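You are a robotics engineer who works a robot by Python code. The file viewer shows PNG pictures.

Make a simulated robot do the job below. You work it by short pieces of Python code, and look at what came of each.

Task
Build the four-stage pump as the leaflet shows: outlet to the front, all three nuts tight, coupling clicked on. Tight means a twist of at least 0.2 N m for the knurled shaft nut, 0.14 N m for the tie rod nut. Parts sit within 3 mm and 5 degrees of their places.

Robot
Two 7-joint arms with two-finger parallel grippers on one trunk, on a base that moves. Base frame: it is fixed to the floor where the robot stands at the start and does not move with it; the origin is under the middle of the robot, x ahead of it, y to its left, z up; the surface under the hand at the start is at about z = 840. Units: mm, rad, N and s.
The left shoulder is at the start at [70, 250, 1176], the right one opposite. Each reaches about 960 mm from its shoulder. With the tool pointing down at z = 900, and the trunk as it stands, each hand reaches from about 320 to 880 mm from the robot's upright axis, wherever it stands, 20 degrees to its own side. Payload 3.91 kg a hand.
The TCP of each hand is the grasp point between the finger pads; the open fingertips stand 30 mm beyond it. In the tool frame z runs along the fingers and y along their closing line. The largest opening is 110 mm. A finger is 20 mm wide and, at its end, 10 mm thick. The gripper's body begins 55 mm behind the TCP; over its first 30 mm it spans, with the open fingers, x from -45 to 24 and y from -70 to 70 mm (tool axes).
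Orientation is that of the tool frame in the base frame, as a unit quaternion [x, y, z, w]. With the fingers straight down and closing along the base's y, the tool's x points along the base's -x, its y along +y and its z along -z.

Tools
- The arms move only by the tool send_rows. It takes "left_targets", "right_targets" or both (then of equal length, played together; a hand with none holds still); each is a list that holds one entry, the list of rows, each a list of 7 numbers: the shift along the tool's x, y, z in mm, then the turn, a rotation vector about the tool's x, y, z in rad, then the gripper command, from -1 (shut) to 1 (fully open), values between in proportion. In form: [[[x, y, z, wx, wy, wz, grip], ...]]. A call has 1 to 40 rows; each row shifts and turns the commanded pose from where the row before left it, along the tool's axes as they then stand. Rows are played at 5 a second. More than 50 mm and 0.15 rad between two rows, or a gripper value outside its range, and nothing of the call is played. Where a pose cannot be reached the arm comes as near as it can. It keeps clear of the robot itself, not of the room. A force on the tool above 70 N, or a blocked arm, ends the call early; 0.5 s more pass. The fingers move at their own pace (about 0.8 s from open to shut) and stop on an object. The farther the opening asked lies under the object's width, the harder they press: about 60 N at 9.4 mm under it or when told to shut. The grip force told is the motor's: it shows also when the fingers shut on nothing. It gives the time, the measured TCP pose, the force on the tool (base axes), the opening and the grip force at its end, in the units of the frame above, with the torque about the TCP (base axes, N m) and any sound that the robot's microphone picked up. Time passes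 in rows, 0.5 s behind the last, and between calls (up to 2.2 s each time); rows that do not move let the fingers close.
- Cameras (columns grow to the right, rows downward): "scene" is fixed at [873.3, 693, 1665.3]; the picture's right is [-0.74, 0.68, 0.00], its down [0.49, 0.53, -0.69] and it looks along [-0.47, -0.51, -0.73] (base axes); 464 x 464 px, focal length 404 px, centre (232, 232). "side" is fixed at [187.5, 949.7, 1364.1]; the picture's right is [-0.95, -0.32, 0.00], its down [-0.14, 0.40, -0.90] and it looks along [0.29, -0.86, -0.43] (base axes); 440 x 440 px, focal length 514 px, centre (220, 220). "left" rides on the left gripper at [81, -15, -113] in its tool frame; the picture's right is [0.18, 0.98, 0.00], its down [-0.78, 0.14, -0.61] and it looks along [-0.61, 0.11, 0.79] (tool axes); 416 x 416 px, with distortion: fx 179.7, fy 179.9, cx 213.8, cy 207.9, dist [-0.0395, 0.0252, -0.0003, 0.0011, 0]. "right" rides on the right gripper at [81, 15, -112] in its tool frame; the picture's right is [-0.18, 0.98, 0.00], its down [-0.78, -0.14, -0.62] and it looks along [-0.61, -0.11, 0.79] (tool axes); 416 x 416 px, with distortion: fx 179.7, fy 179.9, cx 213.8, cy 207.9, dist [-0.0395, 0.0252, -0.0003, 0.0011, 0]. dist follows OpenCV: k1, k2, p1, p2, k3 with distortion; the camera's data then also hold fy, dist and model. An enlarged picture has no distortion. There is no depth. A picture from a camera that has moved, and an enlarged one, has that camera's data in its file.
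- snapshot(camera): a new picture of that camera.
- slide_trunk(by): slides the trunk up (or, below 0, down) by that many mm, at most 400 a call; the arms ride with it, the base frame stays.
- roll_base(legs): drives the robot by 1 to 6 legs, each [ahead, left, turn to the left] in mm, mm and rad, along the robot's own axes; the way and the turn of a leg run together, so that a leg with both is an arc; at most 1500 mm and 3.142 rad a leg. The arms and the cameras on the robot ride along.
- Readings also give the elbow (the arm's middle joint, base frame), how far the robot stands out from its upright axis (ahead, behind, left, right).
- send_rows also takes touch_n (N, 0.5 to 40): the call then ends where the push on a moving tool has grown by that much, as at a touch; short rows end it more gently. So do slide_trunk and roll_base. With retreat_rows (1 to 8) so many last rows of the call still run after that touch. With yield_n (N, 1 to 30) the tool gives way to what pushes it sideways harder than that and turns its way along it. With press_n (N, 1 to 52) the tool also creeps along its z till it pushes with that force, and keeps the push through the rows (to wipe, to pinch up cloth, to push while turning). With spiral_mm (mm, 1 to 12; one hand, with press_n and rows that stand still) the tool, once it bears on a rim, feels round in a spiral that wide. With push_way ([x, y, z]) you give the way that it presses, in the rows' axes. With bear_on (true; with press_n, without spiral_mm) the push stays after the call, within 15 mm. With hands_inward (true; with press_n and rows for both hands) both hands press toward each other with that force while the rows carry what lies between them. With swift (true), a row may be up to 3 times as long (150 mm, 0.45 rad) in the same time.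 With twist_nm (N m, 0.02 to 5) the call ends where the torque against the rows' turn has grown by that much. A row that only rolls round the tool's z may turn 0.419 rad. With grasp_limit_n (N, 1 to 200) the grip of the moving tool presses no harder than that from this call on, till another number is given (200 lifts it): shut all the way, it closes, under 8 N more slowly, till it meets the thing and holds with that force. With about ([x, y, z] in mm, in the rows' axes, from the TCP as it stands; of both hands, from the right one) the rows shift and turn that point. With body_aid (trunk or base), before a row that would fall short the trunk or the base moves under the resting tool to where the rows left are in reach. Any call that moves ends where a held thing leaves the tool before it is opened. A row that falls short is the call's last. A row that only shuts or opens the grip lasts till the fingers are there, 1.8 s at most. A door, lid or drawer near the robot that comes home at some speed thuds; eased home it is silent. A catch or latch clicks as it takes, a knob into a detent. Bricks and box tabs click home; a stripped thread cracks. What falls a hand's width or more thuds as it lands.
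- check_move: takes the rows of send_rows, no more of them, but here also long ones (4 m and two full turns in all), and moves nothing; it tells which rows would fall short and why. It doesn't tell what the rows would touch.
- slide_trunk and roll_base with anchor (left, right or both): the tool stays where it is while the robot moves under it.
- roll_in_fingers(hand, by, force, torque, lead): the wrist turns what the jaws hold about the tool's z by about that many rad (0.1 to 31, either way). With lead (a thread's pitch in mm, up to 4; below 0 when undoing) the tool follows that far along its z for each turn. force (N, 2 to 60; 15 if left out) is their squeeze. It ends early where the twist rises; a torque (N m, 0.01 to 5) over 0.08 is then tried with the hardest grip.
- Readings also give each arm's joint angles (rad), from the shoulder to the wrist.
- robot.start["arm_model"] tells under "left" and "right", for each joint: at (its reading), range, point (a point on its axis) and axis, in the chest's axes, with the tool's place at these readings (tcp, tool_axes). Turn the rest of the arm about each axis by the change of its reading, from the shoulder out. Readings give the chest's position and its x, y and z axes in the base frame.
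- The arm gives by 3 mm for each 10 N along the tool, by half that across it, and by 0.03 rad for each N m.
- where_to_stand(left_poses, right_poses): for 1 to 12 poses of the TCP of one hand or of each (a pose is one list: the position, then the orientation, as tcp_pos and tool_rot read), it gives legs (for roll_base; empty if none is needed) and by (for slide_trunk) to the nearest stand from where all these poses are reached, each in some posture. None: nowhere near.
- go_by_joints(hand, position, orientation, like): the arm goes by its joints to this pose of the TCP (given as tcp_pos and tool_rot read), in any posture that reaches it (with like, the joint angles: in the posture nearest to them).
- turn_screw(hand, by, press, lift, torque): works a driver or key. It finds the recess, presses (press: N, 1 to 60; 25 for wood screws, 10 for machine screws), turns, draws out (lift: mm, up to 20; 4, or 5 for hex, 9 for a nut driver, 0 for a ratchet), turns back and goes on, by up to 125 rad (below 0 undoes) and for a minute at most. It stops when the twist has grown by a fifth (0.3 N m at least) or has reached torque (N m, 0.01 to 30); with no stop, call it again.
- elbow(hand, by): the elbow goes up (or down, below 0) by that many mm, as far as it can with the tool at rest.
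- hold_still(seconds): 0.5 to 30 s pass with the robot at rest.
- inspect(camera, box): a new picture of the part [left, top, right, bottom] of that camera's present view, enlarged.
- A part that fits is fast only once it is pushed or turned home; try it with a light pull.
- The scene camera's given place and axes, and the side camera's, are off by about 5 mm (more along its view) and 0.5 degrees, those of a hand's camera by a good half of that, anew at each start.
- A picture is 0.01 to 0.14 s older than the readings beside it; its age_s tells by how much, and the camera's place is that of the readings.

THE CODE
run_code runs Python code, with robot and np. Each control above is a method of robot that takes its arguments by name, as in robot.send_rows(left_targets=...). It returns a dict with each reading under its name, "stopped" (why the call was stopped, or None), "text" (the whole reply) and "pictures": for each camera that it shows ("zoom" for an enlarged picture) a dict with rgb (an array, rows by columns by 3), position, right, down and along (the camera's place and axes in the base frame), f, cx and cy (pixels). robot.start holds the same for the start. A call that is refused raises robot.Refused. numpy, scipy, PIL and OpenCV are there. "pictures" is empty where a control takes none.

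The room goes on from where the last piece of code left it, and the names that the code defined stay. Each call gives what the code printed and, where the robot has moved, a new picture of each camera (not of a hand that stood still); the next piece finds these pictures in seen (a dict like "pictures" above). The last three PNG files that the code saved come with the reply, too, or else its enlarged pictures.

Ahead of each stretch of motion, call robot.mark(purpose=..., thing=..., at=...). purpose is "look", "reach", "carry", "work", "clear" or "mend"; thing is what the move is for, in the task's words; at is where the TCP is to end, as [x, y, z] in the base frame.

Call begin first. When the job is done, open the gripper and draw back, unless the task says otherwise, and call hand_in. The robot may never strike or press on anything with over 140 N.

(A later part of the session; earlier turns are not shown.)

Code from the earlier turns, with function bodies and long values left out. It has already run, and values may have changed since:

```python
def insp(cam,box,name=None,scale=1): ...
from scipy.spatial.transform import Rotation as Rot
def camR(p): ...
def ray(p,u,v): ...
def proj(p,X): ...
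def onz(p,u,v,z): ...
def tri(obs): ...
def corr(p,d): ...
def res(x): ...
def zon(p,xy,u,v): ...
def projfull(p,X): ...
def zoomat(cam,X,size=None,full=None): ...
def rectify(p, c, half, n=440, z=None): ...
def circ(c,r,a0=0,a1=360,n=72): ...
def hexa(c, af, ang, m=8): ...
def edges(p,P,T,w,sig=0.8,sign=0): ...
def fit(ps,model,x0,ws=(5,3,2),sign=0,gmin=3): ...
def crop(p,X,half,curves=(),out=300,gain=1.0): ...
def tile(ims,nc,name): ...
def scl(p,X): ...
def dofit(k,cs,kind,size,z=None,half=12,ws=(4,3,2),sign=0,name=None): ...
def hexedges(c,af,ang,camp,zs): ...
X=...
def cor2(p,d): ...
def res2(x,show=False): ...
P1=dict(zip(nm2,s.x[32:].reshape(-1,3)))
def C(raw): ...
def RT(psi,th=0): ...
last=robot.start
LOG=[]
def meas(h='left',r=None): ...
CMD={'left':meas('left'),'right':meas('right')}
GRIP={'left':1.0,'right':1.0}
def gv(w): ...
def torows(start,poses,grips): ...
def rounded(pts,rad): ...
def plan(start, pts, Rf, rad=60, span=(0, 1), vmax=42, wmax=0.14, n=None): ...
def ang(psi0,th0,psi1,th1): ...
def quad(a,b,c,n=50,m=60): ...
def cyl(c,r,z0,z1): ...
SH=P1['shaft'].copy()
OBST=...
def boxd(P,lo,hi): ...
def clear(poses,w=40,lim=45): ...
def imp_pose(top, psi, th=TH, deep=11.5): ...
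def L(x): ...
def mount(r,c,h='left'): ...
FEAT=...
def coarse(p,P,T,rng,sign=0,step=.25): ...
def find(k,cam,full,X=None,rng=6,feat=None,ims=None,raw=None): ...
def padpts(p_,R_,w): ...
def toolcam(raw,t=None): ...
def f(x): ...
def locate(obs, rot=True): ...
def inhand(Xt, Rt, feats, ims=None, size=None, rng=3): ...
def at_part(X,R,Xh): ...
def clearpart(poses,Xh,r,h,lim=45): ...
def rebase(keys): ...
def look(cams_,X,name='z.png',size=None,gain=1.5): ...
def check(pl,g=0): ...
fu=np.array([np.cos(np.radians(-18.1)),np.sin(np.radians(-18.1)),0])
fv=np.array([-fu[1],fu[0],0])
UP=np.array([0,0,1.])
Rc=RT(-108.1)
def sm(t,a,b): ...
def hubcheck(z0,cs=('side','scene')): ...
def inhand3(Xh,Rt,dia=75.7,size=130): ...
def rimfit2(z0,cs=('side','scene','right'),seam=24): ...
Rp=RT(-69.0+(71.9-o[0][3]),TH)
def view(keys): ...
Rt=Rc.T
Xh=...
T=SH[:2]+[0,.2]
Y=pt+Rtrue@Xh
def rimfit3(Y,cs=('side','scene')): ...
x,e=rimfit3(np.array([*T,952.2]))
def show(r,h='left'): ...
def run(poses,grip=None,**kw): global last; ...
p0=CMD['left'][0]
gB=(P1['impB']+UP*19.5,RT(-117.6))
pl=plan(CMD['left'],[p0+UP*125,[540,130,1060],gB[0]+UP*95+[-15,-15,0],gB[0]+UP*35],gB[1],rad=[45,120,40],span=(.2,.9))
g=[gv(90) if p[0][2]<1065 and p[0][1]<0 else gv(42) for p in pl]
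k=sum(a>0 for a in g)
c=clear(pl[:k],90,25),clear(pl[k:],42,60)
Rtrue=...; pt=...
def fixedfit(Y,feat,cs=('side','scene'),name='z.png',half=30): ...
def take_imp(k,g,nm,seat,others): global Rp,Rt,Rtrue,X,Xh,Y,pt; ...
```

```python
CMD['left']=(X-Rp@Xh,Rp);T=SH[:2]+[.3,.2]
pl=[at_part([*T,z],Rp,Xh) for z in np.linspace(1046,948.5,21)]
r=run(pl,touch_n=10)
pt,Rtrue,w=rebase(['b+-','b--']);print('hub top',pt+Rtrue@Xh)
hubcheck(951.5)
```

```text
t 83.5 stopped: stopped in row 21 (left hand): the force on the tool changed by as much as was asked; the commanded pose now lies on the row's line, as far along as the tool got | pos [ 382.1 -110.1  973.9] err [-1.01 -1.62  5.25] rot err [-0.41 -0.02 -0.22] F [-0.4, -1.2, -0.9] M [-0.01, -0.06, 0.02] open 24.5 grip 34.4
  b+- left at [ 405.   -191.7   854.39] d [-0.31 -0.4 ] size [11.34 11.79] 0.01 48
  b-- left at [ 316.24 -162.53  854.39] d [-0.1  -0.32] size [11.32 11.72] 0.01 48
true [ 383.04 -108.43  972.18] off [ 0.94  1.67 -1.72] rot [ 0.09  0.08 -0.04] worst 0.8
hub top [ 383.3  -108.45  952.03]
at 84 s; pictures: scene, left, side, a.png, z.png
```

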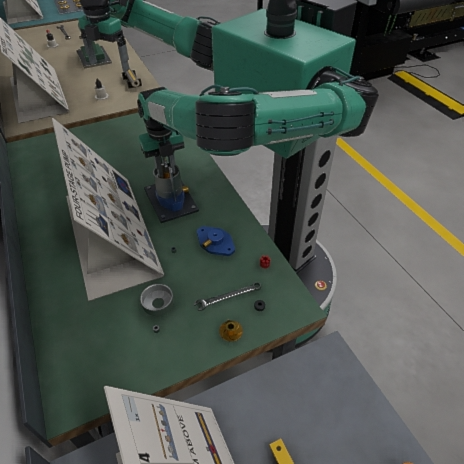

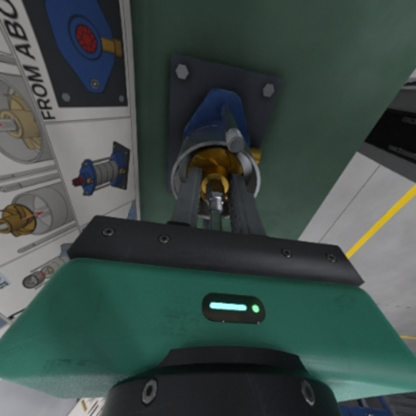

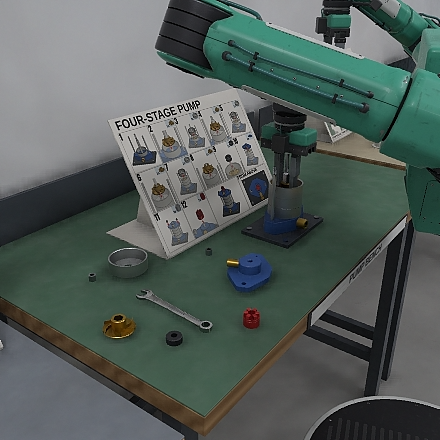

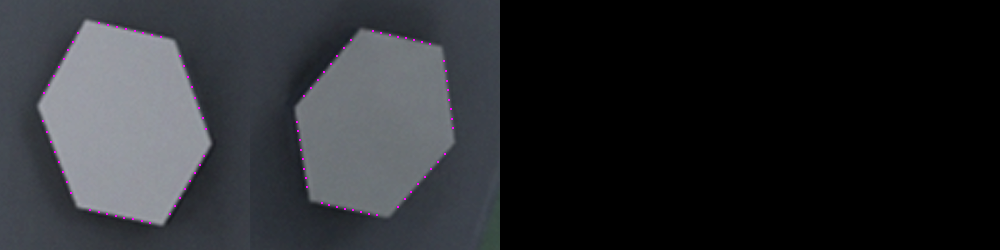

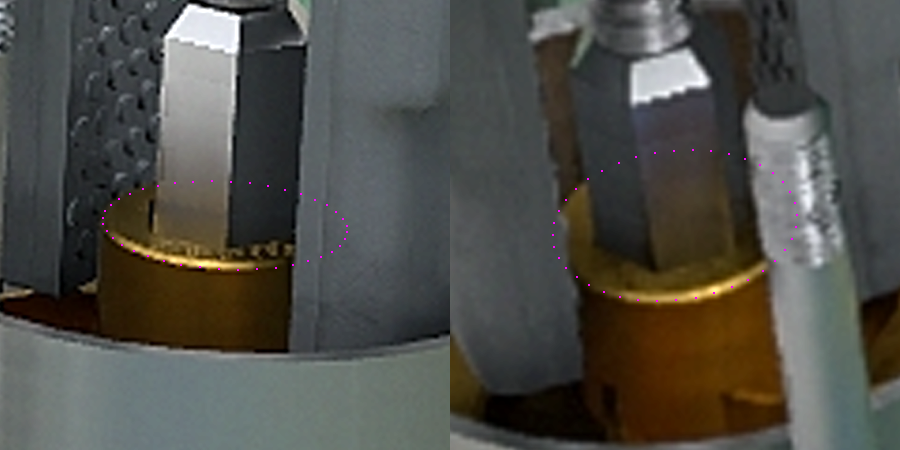

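```python
R3=RT(-115,15);g3=(P1['chBtop']-UP*6-R3@[0,0,23.5],R3)
print(clear([g3,(g3[0]+UP*35,R3)],94,70))
CMD['left']=(pt,Rp);p0=pt
pl=plan(CMD['left'],[p0+UP*125,[510,150,1050],g3[0]+UP*85+[-18,15,0],g3[0]+UP*35],R3,rad=[42,120,35],span=(.22,.8))
g=[gv(34) if p[0][2]<1050 and p[0][1]<0 else gv(94) for p in pl];k=sum(a<0 for a in g)
c=clear(pl[:k],34,25),clear(pl[k:],94,60);print(len(pl),c)
if check(pl) and c[1].get('leaf',[99])[0]>30:
    robot.mark(purpose='clear',thing='third impeller',at=L(p0))
    r=run([CMD['left']],gv(34))
    robot.mark(purpose='reach',thing='third chamber',at=L(g3[0]))
    r=run(pl,g)
    Xr=inhand3(R3.T@(P1['chBtop']-CMD['left'][0]),R3.T,size=110);print(Xr)
```

```text
{'leaf': (28.4, 'cam', 0), 'chB': (8.8, 'fing', 0)}
16 ({'shaft': (9.9, 'fing', 0), 'ring': (7.7, 'fing', 0)}, {'shaft': (41.1, 'fing', 0), 'leaf': (45.8, 'cam', 13), 'chB': (22.2, 'fing', 13)})
every row is in reach
t 84.0 stopped: None | pos [ 384.1 -108.6  973.3] err [ 1.06 -0.17  1.12] rot err [-0.32  0.05 -0.22] F [0.3, -0.1, -0.4] M [-0.01, -0.01, -0.02] open 33.6 grip 0.1
    {'left_mean force': [0.38, -0.39, -0.12]}
t 87.6 stopped: None | pos [635.3 175.1 921.3] err [ 0.13 -0.71  1.19] rot err [-0.    0.28  0.17] F [0.7, 0.4, -1.3] M [0.0, 0.03, 0.03] open 93.7 grip 0.1
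  rim in hand [ 1.23  0.11 -0.85] 0.1 120
[-8.33 -1.06 52.17]
at 88 s; pictures: scene, left, side, h.png
```

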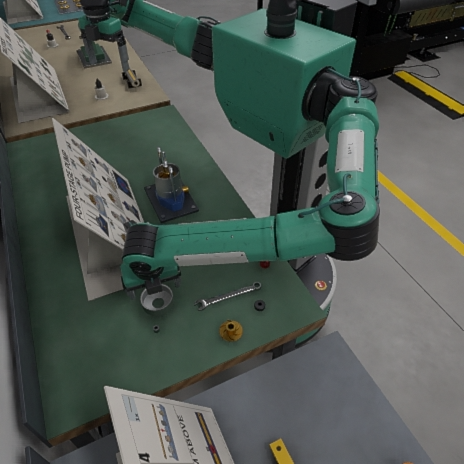

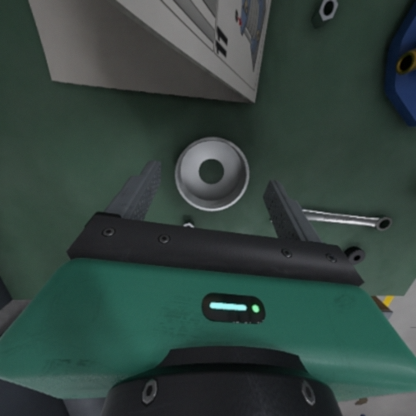

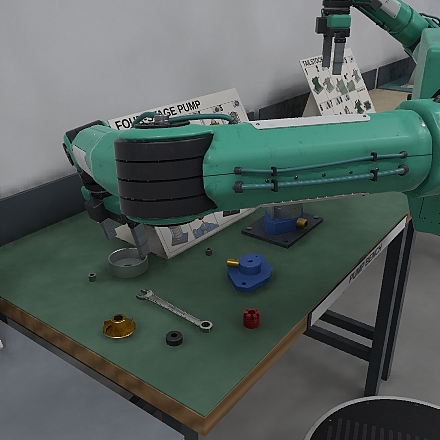

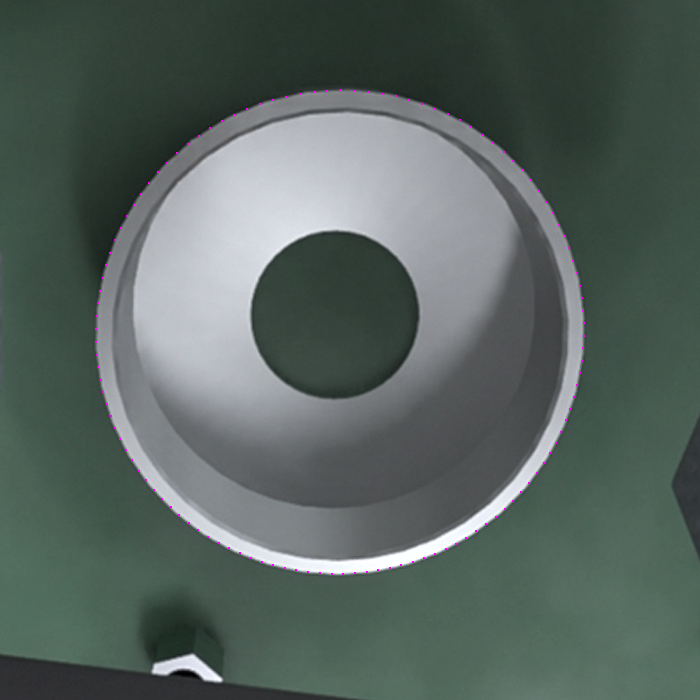

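```python
CMD['left']=(P1['chBtop']-R3@Xr,R3)
r=run(plan(CMD['left'],[g3[0]],R3,vmax=16))
r=run([CMD['left']],-1,grasp_limit_n=30)
Rt=R3.T;Xh=inhand3(R3.T@(P1['chBtop']-g3[0]),Rt);print(Xh);OBST.pop('chB')
up=at_part([*SH[:2],SH[2]+28+8],R3,Xh);p0=CMD['left'][0]
pl=plan(CMD['left'],[p0+UP*90+[-20,12,0],[500,110,1060],up[0]+UP*30+fv*8+fu*3,up[0]],R3,rad=[50,120,40],vmax=42)
c1,c2=clear(pl,76,60),clearpart(pl,Xh,38,28);print(len(pl),c1,c2)
if 72<r['left_opening']<77 and c1.get('leaf',[99])[0]>28 and check(pl,-1):
    robot.mark(purpose='carry',thing='third chamber',at=L(at_part([*SH[:2],976],R3,Xh)[0]))
    r=run(pl)
    Xh=inhand3(Xh,Rt);print(Xh)
    pt,Rtrue,w=rebase(['b+-','b--','shaft']);Y=pt+Rtrue@Xh;print('rim',Y)
    x,e=rimfit3(Y)
```

```text
t 88.9 stopped: None | pos [636.3 178.  885.1] err [ 1.13  2.19 -0.01] rot err [0.06 0.18 0.17] F [-0.4, 0.0, 0.1] M [-0.02, 0.0, 0.01] open 93.7 grip 0.1
t 90.3 stopped: None | pos [635.4 175.7 884.4] err [ 0.23 -0.11 -0.71] rot err [0.02 0.   0.04] F [-0.1, 0.4, -0.3] M [-0.01, -0.03, -0.01] open 74.2 grip 29.0
    {'left_mean force': [-0.02, -0.05, 0.02]}
  rim in hand [ 0.21 -0.09  1.08] 0.1 114
[ 1.83 -0.23 16.66]
14 {'leaf': (38.4, 'cam', 0), 'shaft': (37.4, 'fing', 13)} {'leaf': (38.9, 0), 'rodL': (25.9, 13), 'shaft': (8.0, 13), 'rodR': (25.9, 13)}
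every row is in reach
t 94.2 stopped: None | pos [ 385.5 -102.9 1068.6] err [ 0.05  0.09 -1.29] rot err [0.05 0.16 0.02] F [0.0, 0.6, -2.0] M [-0.01, 0.02, -0.02] open 74.2 grip 28.9
  rim in hand [-0.01 -0.   -0.06] 0.1 110
[ 1.82 -0.22 16.72]
  b+- left at [ 405.67 -190.97  854.39] d [0.37 0.33] size [11.37 11.78] 0.01 48
  b-- left at [ 317.02 -161.93  854.39] d [0.68 0.27] size [11.37 11.79] 0.02 48
  shaft left at [ 383.68 -109.04 1018.27] d [ 0.58 -0.45] size [5.95] 0.02 66
true [ 386.25 -102.12 1067.29] off [ 0.79  0.87 -2.6 ] rot [0.1  0.19 0.06] worst 1.3
rim [ 383.83 -107.7  1051.61]
rim [ 383.92 -107.41 1051.78    0.16    0.07] 0.17 153
at 94 s; pictures: scene, left, side, h.png, a.png, z.png
```

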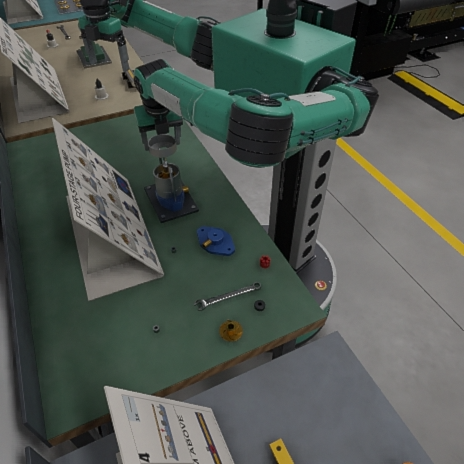

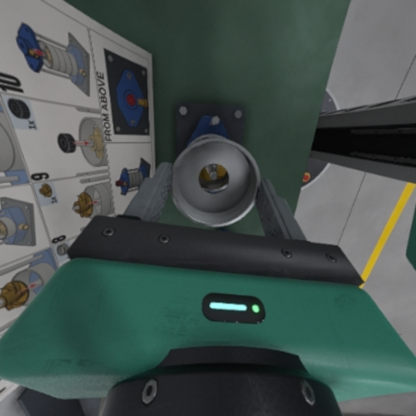

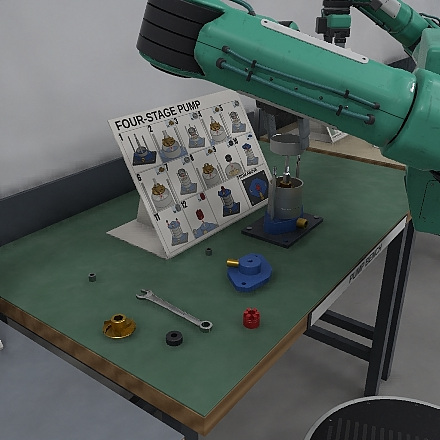

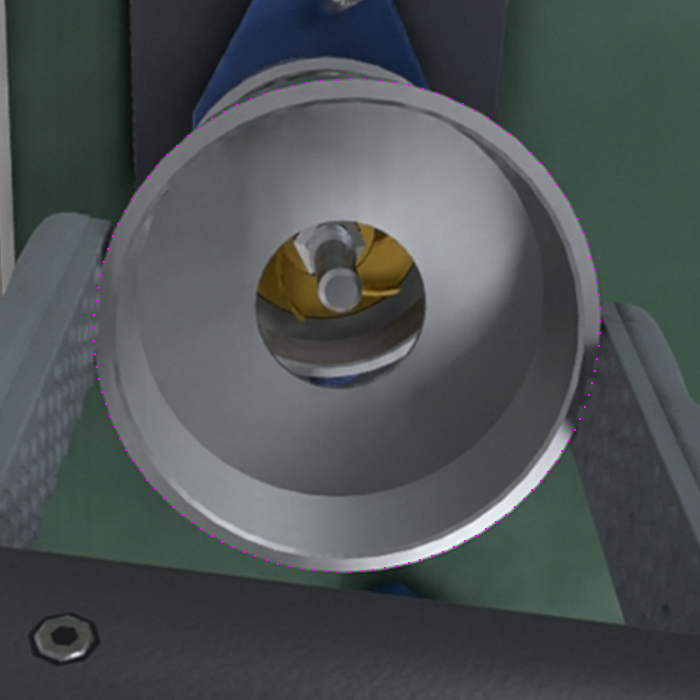

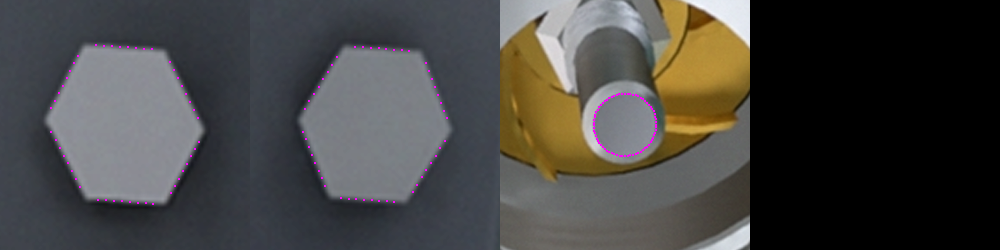

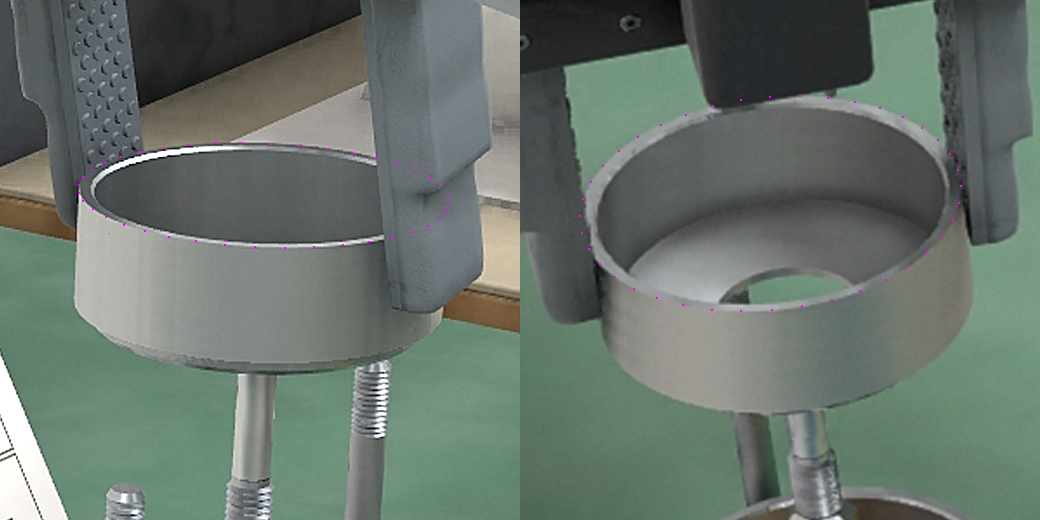

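```python
CMD['left']=((x[:3]+Y)/2-R3@Xh,R3);T=SH[:2]+[.1,0]
pl=plan(CMD['left'],[at_part([*T,1040],R3,Xh)[0],at_part([*T,986],R3,Xh)[0]],R3,rad=5,vmax=20)
print(clear(pl+[at_part([*T,973],R3,Xh)],76,30))
r=run(pl)
pt,Rtrue,w=rebase(['b+-','b--','shaft']);Y=pt+Rtrue@Xh;print('rim',Y)
if w<3 and np.linalg.norm(Y[:2]-T)<2:
    CMD['left']=(Y-R3@Xh,R3);T2=(T+Y[:2]*.3)/1.3
    r=run([at_part([*T2,z],R3,Xh) for z in(983,979.5,976.5,974.5,972.5)],touch_n=10)
    x,e=rimfit3(np.array([*T,976.1]))
```

```text
{'ring': (6.4, 'fing', 6), 'shaft': (26.2, 'body', 6)}
t 95.8 stopped: None | pos [ 385.3 -105.6 1003.1] err [-0.26 -2.62  1.42] rot err [0.05 0.16 0.02] F [1.0, 1.1, -2.2] M [0.02, 0.01, -0.01] open 74.2 grip 29.2
  b+- left at [ 405.78 -191.65  854.39] d [ 0.47 -0.36] size [11.34 11.89] 0.01 48
  b-- left at [ 317.   -162.57  854.39] d [ 0.66 -0.37] size [11.32 11.85] 0.01 48
  shaft left at [ 383.67 -109.47 1018.27] d [ 0.58 -0.88] size [5.9] 0.01 72
true [ 386.06 -103.13 1001.96] off [ 0.5  -0.15  0.28] rot [0.14 0.18 0.03] worst 0.6
rim [ 383.65 -108.7   986.27]
t 97.7 stopped: stopped in row 5 (left hand): the force on the tool changed by as much as was asked; the commanded pose now lies on the row's line, as far along as the tool got | pos [ 386.5 -104.3  991.9] err [ 0.83 -1.29  3.72] rot err [0.04 0.03 0.29] F [-1.3, 1.1, -1.1] M [-0.03, -0.04, 0.0] open 74.2 grip 29.1
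rim [ 383.94 -108.66  976.03    0.08   -0.  ] 0.11 146
at 98 s; pictures: scene, left, side, a.png, z.png
```

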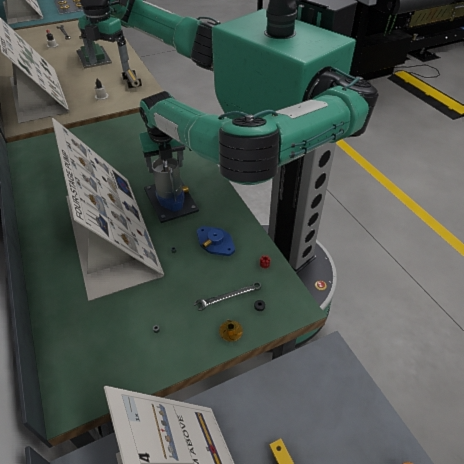

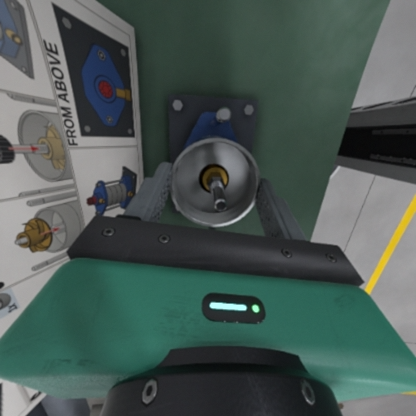

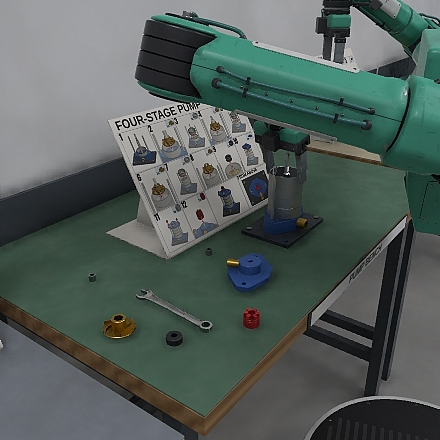

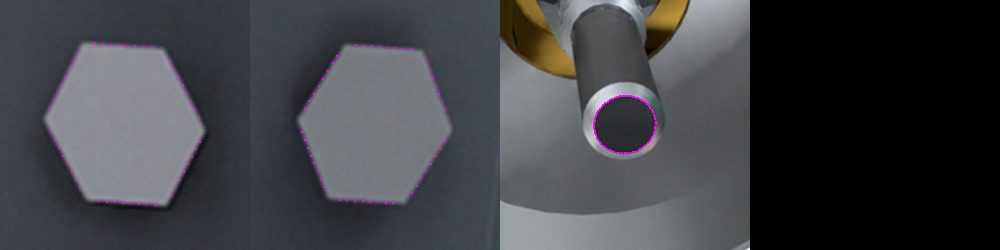

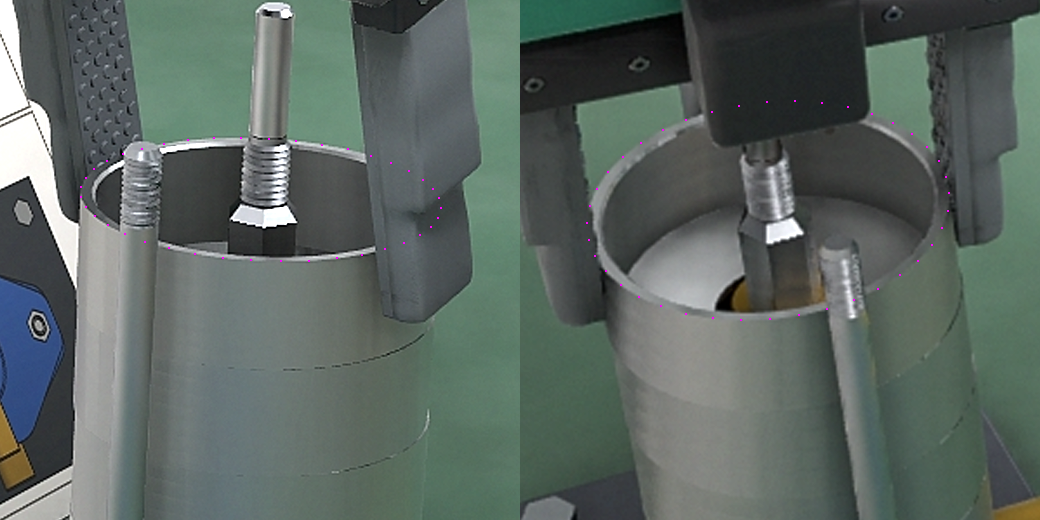

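```python
OBST['ring']=cyl(SH,35,880,976)
CMD['left']=(x[:3]-R3@Xh,R3);p0=CMD['left'][0]
g4=(P1['impA']+UP*19.5,RT(-106.1))
pl=plan(CMD['left'],[p0+UP*105,[480,130,1060],g4[0]+UP*95+[-8,-20,0],g4[0]+UP*35],g4[1],rad=[42,120,40],span=(.2,.9))
g=[gv(90) if p[0][2]<1065 and p[0][1]<0 else gv(42) for p in pl];k=sum(a>0 for a in g)
c=clear(pl[:k],90,25),clear(pl[k:],42,60);print(len(pl),c)
if check(pl) and c[1].get('leaf',[99])[0]>30:
    robot.mark(purpose='clear',thing='third chamber',at=L(p0))
    r=run([CMD['left']],gv(90))
    robot.mark(purpose='reach',thing='fourth impeller',at=L(g4[0]))
    r=run(pl,g)
    pt,Rtrue,w=rebase(['impA','nut2','knurl'])
    if w<2 and np.linalg.norm(pt-CMD['left'][0])<5: take_imp('impA',g4,'fourth impeller',976,['nut2','knurl'])
```

```text
17 ({'ring': (9.6, 'fing', 0)}, {'shaft': (32.2, 'fing', 0), 'rodL': (57.1, 'fing', 0), 'impA': (26.1, 'fing', 14)})
every row is in reach
t 98.2 stopped: None | pos [ 386.1 -104.   992.1] err [-0.21 -0.95  0.39] rot err [0.06 0.18 0.17] F [0.2, 0.4, -0.6] M [-0.03, 0.01, -0.02] open 90.3 grip 0.0
    {'left_mean force': [-0.45, 0.33, 0.02]}
t 102.8 stopped: None | pos [556.6 346.8 917.6] err [-0.35 -1.11 -1.36] rot err [ 0.   -0.   -0.16] F [-0.6, 0.0, 0.7] M [0.0, 0.02, -0.01] open 42.1 grip 0.1
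  impA left at [558.16 350.07 864.46] d [1.21 2.16] size [14.29 13.81] 0.01 48
  nut2 left at [679.42 231.01 852.48] d [0.69 2.65] size [8.52] 0.1 72
  knurl left at [462.74 348.46 852.45] d [1.59 2.19] size [10.53] 0.09 72
true [555.27 347.01 918.3 ] off [-1.68 -0.91 -0.66] rot [ 0.1  -0.   -0.06] worst 0.8
t 104.0 stopped: None | pos [557.9 348.3 884.8] err [0.95 0.39 0.84] rot err [ 0.09  0.07 -0.16] F [-0.1, 0.1, -0.4] M [-0.02, 0.0, 0.01] open 42.1 grip 0.0
t 105.5 stopped: None | pos [557.9 347.8 884.9] err [ 0.95 -0.11  0.94] rot err [ 0.11  0.23 -0.07] F [0.6, 0.0, 0.7] M [-0.03, -0.02, -0.01] open 24.4 grip 34.8
    {'left_mean force': [-0.02, -0.19, 0.11]}
  out of view nut2
  knurl left at [463.49 345.74 852.45] d [ 2.34 -0.52] size [10.52] 0.01 72
true [556.78 346.93 884.64] off [-0.17 -0.98  0.68] rot [ 0.13  0.38 -0.16] worst 0.6
  in hand hex [ 0.17 -0.18 14.36 13.94] 0.08 48
Xh [ 0.13 -0.22 20.18]
16 {'shaft': (22.7, 'fing', 15), 'rodL': (54.8, 'fing', 15), 'rodR': (54.9, 'fing', 15)} {'shaft': (8.0, 15), 'rodL': (31.8, 15), 'rodR': (31.7, 15)}
every row is in reach
t 109.1 stopped: None | pos [ 384.7 -110.3 1070. ] err [ 1.78 -1.9  -0.45] rot err [0.12 0.23 0.  ] F [0.7, 0.2, -1.5] M [-0.02, 0.03, -0.03] open 24.4 grip 35.5
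  in hand hex [-0.   -0.02 14.41 13.86] 0.1 44
  b+- left at [ 404.84 -192.52  854.39] d [-0.47 -1.23] size [11.34 11.67] 0.05 48
  b-- left at [ 316.06 -163.34  854.39] d [-0.28 -1.14] size [11.35 11.82] 0.02 48
  nut1 left at [502.5   61.28 852.48] d [-0.76 -2.57] size [8.24] 0.1 36
true [ 384.59 -106.76 1070.36] off [ 1.67  1.64 -0.09] rot [0.23 0.23 0.12] worst 1.4
hub top [ 384.68 -106.87 1050.18]
    side [ 384.43 -106.36   14.2    11.53] 0.09 48
    scene [ 384.61 -106.54   14.18   12.4 ] 0.09 48
  by fixed cameras [ 384.5  -106.71 1050.06] [0.01 0.01]
at 109 s; pictures: scene, left, side, h.png, a.png, z.png
```

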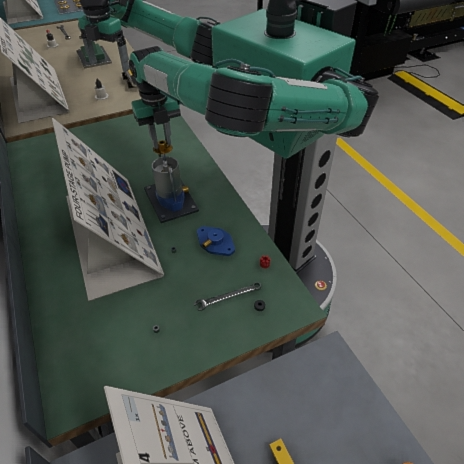

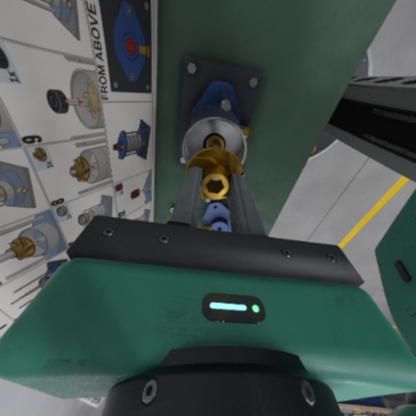

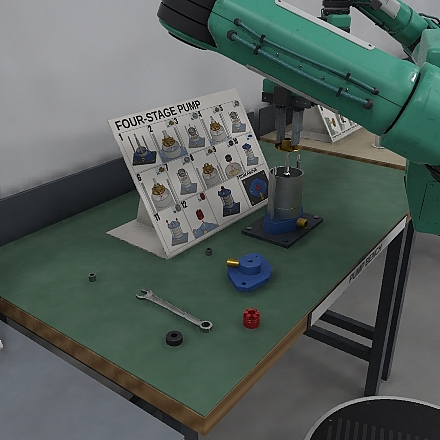

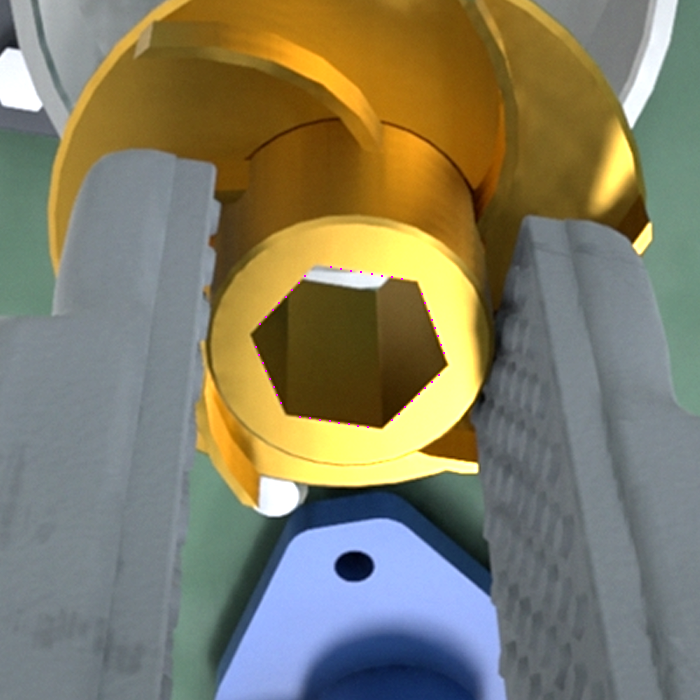

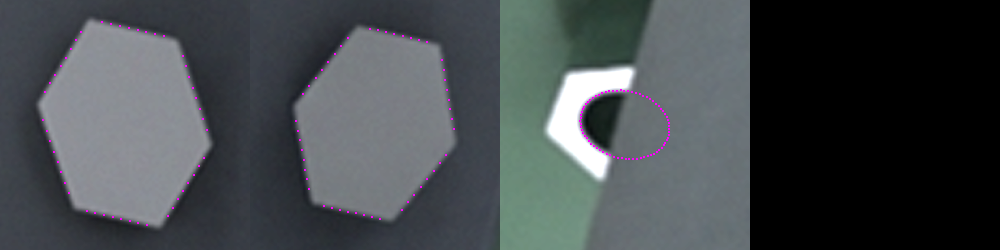

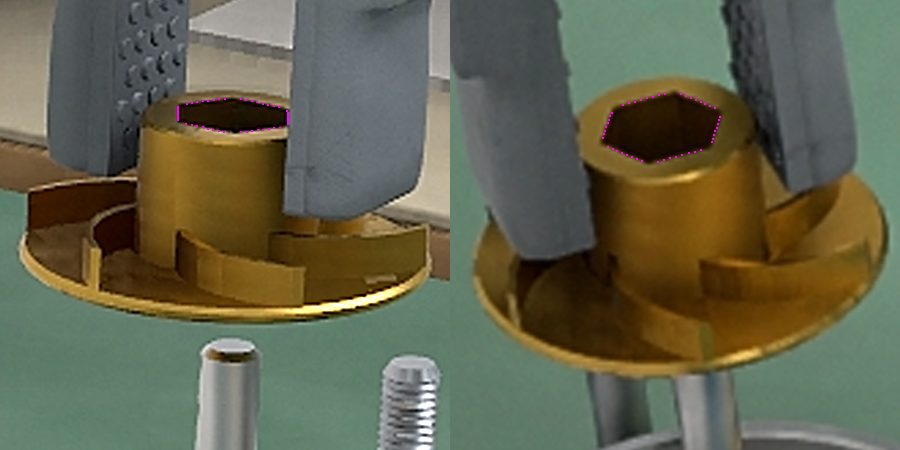

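```python
CMD['left']=(X-Rp@Xh,Rp);T=SH[:2]+[.2,.1]
pl=[at_part([*T,z],Rp,Xh) for z in np.linspace(1046,972.5,16)]
r=run(pl,touch_n=10)
pt,Rtrue,w=rebase(['b+-','b--']);print('hub top',pt+Rtrue@Xh)
hubcheck(975.7)
print({k:v for k,v in r.items() if 'allow' in k},r['left_joint angles'])
```

```text
t 112.6 stopped: None | pos [ 383.8 -109.5  997.4] err [ 0.68 -1.2   4.72] rot err [0.25 0.04 0.16] F [1.7, 4.2, 8.4] M [0.12, 0.01, -0.02] open 24.4 grip 35.4
  b+- left at [ 404.87 -191.02  854.39] d [-0.44  0.28] size [11.35 11.87] 0.0 48
  b-- left at [ 316.15 -162.11  854.39] d [-0.19  0.1 ] size [11.31 11.91] 0.02 48
true [ 382.91 -108.84  996.24] off [-0.21 -0.54  3.56] rot [0.22 0.07 0.17] worst 0.5
hub top [ 383.06 -108.95  976.06]
{"left joints allow a turn about the tool's z of": [2.967, -3.491]} [1.888, 0.017, -1.799, 1.922, -1.337, 1.264, -0.052]
at 113 s; pictures: scene, left, side, a.png, z.png
```

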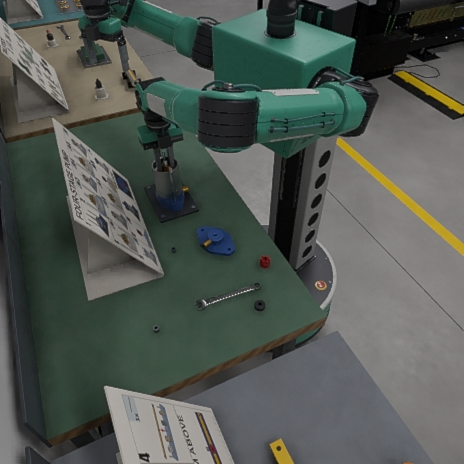

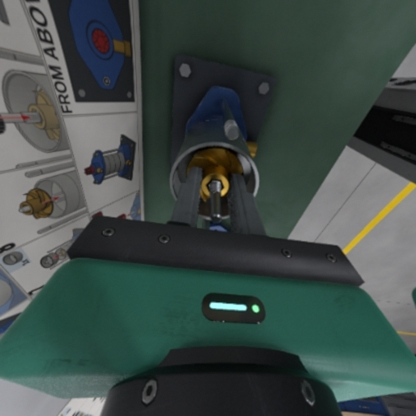

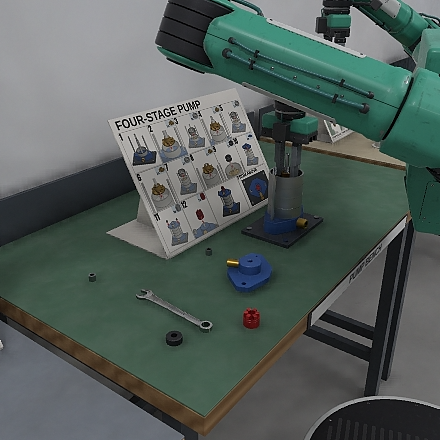

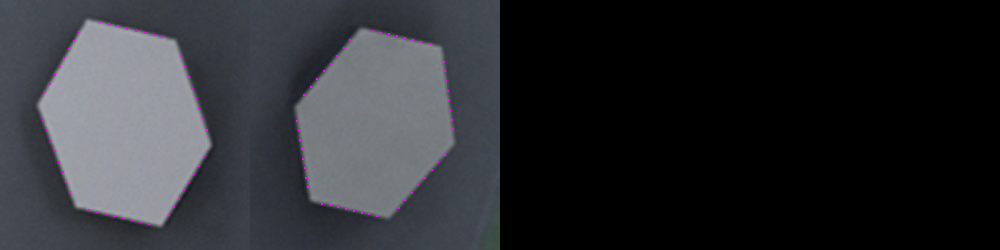

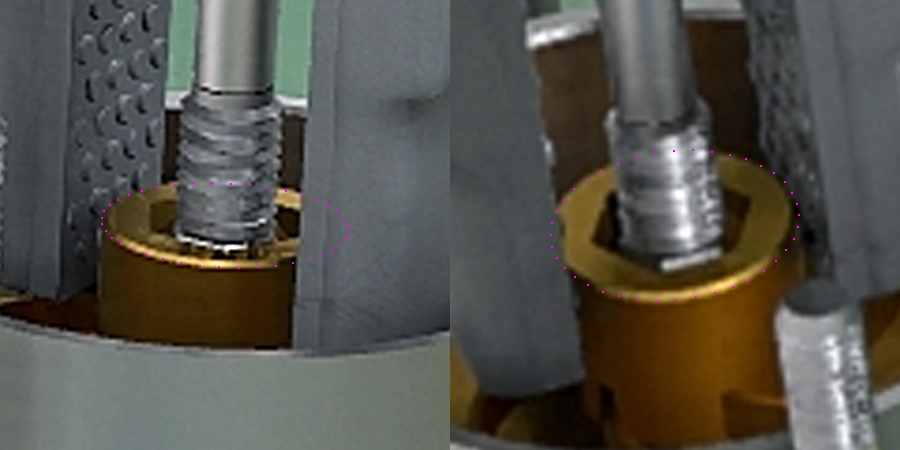

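```python
Rn=RT(-108.1);gK=(P1['knurl']+UP*20.5,Rn)
robot.mark(purpose='clear',thing='fourth impeller',at=L(pt))
r=run([(CMD['left'][0]+UP*3.3,Rp)],gv(34))
p0=CMD['left'][0]
pl=plan(CMD['left'],[p0+UP*100,[440,130,1060],gK[0]+UP*100+[0,-20,0],gK[0]+UP*35],Rn,rad=[40,120,40])
g=[gv(34) if p[0][2]<1050 and p[0][1]<0 else gv(44) for p in pl];k=sum(a==gv(34) for a in g)
c=clear(pl[:k],34,25),clear(pl[k:],44,60);print(len(pl),c)
if check(pl):
    robot.mark(purpose='reach',thing='knurled shaft nut',at=L(gK[0]))
    r=run(pl,g)
    pt,Rtrue,w=rebase(['knurl'])
    p=C(zoomat('side',[*SH[:2],995]));p2=C(zoomat('right',[*SH[:2],995]))
    tile([crop(q,[*SH[:2],985],scl(q,SH)*16,[np.array([[SH[0]+7,SH[1]+1,z] for z in range(976,993,2)])],500,1.5) for q in(p,p2)],2,'z.png')
```

```text
t 114.0 stopped: None | pos [ 383.7 -109.6  997.8] err [ 0.58 -1.3   1.82] rot err [0.28 0.2  0.16] F [0.5, -0.7, -0.7] M [0.0, -0.02, 0.0] open 33.4 grip 0.1
17 ({'shaft': (10.0, 'fing', 1), 'ring': (7.5, 'fing', 0)}, {'shaft': (34.0, 'fing', 0), 'rodL': (55.6, 'fing', 2)})
every row is in reach
t 118.6 stopped: None | pos [460.  344.  908.6] err [-1.16 -2.26  0.65] rot err [0.09 0.07 0.12] F [0.6, -0.1, 0.7] M [0.02, 0.03, 0.02] open 43.7 grip 0.0
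  knurl left at [462.09 347.37 852.45] d [0.93 1.1 ] size [10.57] 0.0 72
true [460.   344.18 907.41] off [-1.16 -2.09 -0.54] rot [0.26 0.18 0.02] worst 0.3
at 119 s; pictures: scene, left, side, a.png, z.png
```

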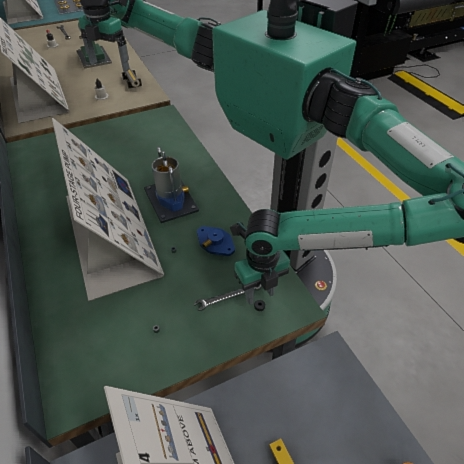

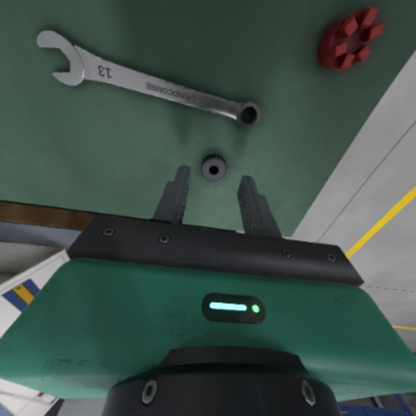

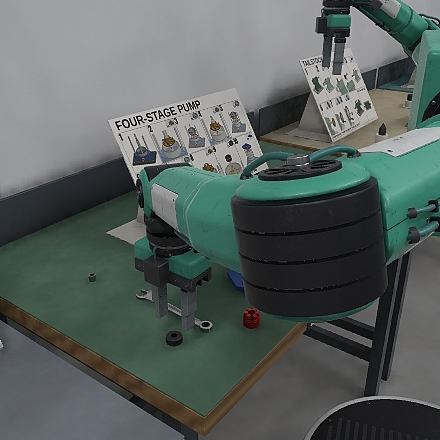

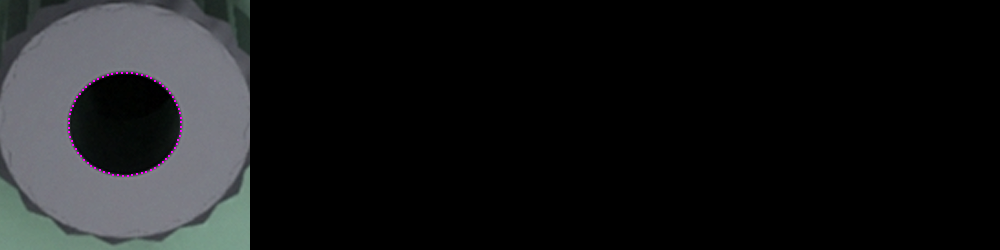

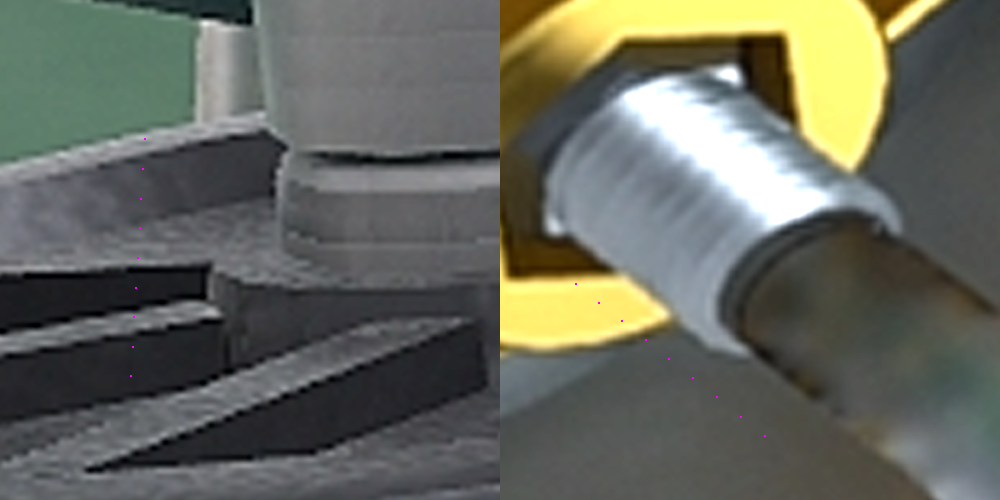

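```python
CMD['left']=(pt,Rn)
r=run(plan(CMD['left'],[gK[0]],Rn,vmax=16))
r=run([CMD['left']],-1,grasp_limit_n=25)
Rt=Rn.T;Xt=np.array([0,0,21.]);o,p=inhand(Xt,Rt,[('circ',10.5,0,1,0)]);Xh=Xt+Rt@[o[0][0],o[0][1],0];print(Xh)
up=at_part([*(SH[:2]-[1,.8]),SH[2]+12+7],Rn,Xh);p0=CMD['left'][0]
pl=plan(CMD['left'],[p0+UP*90+[-5,-10,0],[435,130,1055],up[0]+UP*32+[5,10,0],up[0]],Rn,rad=[50,120,40])
print(len(pl),clear(pl,28,60))
if 24<r['left_opening']<29 and check(pl,-1):
    robot.mark(purpose='carry',thing='knurled shaft nut',at=L([*SH[:2],1021]))
    r=run(pl)
    o,p=inhand(Xh,Rt,[('circ',10.5,0,1,0)],rng=1)
    pt,Rtrue,w=rebase(['b+-','b--','shaft']);Y=pt+Rtrue@Xh;print('nut top',Y)
    X,e=fixedfit(Y,('circ',10.5,0,1));print('in tool',Rtrue.T@(X-pt))
```

```text
t 119.7 stopped: None | pos [460.8 345.6 873.4] err [-0.36 -0.66  0.45] rot err [0.03 0.16 0.12] F [1.3, 0.6, -0.2] M [0.01, 0.0, 0.0] open 43.7 grip 0.0
t 121.1 stopped: None | pos [461.3 347.5 875.3] err [0.14 1.24 2.35] rot err [0.   0.   0.28] F [0.8, -0.3, 1.9] M [0.05, -0.01, 0.0] open 25.7 grip 22.3
    {'left_mean force': [0.16, 0.15, 0.61]}
  in hand circ [ 0.01 -1.02 10.49] 0.0 72
[ 0.96 -0.33 21.  ]
16 {'rodL': (47.6, 'fing', 15), 'shaft': (11.6, 'fing', 15), 'rodR': (47.4, 'fing', 15), 'ring': (52.9, 'fing', 15)}
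every row is in reach
t 125.4 stopped: None | pos [ 383.3 -108.1 1060.4] err [1.22 0.27 2.13] rot err [0.03 0.16 0.28] F [0.0, 0.6, -0.6] M [0.0, 0.01, 0.02] open 25.7 grip 22.2
  in hand circ [ 0.01  0.03 10.52] 0.1 53
  b+- left at [ 405.31 -191.77  854.39] d [ 0.   -0.48] size [11.36 11.85] 0.01 48
  b-- left at [ 316.6  -162.83  854.39] d [ 0.26 -0.63] size [11.33 11.85] 0.01 48
  shaft left at [ 377.7  -113.04 1018.27] d [-5.39 -4.45] size [5.35] 0.3 37
  rejected shaft
true [ 383.2  -106.53 1059.75] off [1.12 1.85 1.49] rot [-0.1   0.17  0.11] worst 0.4
nut top [ 383.15 -107.58 1038.76]
    side [ 382.38 -104.07   10.37] 0.1 72
    scene [ 383.64 -106.28   10.35] 0.08 72
  by fixed cameras [ 382.96 -107.43 1037.78] [0.07 0.07]
in tool [ 0.87 -0.11 21.98]
at 125 s; pictures: scene, left, side, h.png, a.png, z.png
```

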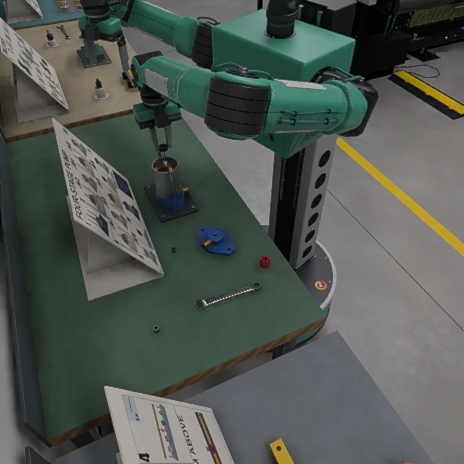

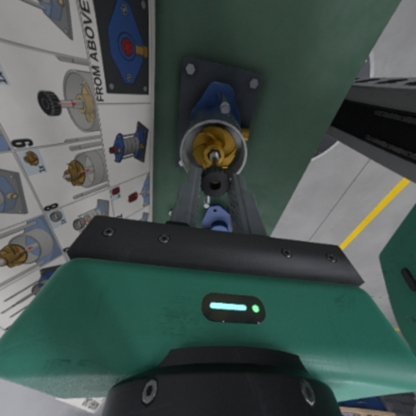

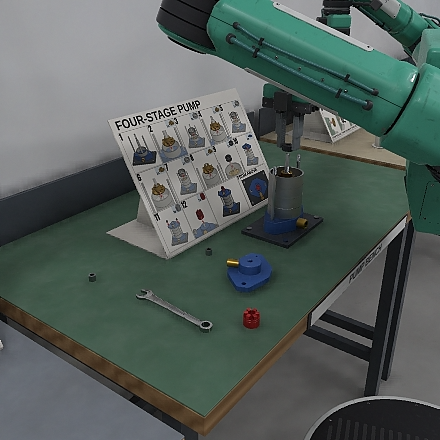

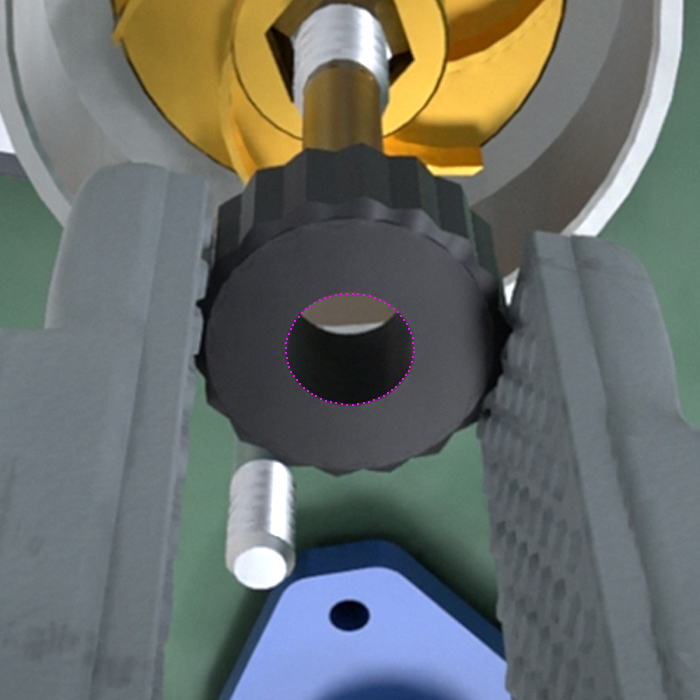

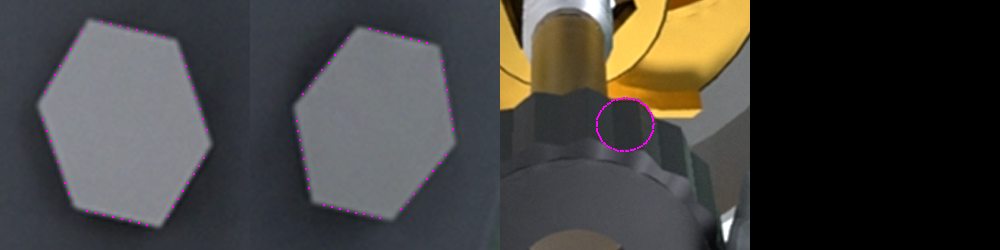

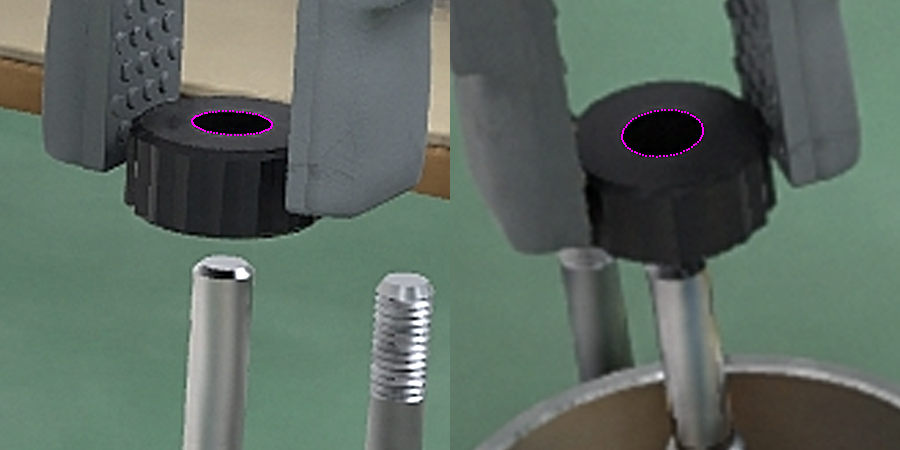

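```python
Xh=np.array([.4,-.2,22.]);CMD['left']=(X-Rn@Xh,Rn);T=SH[:2]+[.1,.15]
pl=[at_part([*T,z],Rn,Xh) for z in list(np.arange(1034,1005,-4.7))+list(np.arange(1003,987,-2.5))]
r=run(pl,touch_n=5)
pt,Rtrue,w=rebase(['b+-','b--','shaft']);Y=pt+Rtrue@Xh;print('nut top',Y)
def nutlook(Y,rad,cs=('side','scene'),half=24):
    ps=[C(zoomat(c,Y)) for c in cs]
    tile([crop(p,Y-UP*8,scl(p,Y)*half,[circ(Y,rad,n=40)[0]],500,1.8) for p in ps],2,'z.png');return ps
ps=nutlook(Y,12.5);print(r['text'][-420:])
```

```text
t 128.7 stopped: stopped in row 14 (left hand): the force on the tool changed by as much as was asked; the commanded pose now lies on the row's line, as far along as the tool got | pos [ 382.3 -109.9 1014.9] err [-0.83 -1.9   4.9 ] rot err [-0.09 -0.07  0.28] F [1.5, -1.9, -0.3] M [-0.05, -0.03, -0.01] open 25.6 grip 22.2
  b+- left at [ 405.39 -193.11  854.39] d [ 0.08 -1.81] size [11.34 11.8 ] 0.0 48
  b-- left at [ 316.63 -163.96  854.39] d [ 0.29 -1.76] size [11.33 11.88] 0.0 48
  shaft left at [ 383.44 -110.75 1018.27] d [ 0.35 -2.16] size [6.01] 0.1 71
true [ 383.09 -107.75 1014.34] off [ 0.79  2.15 -0.56] rot [-0.05  0.09 -0.17] worst 0.7
nut top [ 383.15 -108.25  992.34]
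 [2.967, -3.491]
trunk travel left (down, up): [-611.0, 329.0]
robot x, y, heading: [3.8, -0.7, -0.002]
stands out: [529.0, 290.0, 316.0, 724.0]
chest position: [5.2, -2.2, 1174.8]
chest axes: [[1.0, 0.0, -0.0031], [0.0, 1.0, 0.0022], [0.0031, -0.0022, 1.0]]
stopped in row 14 (left hand): the force on the tool changed by as much as was asked; the commanded pose now lies on the row's line, as far along as the tool got
at 129 s; pictures: scene, left, side, a.png, z.png
```

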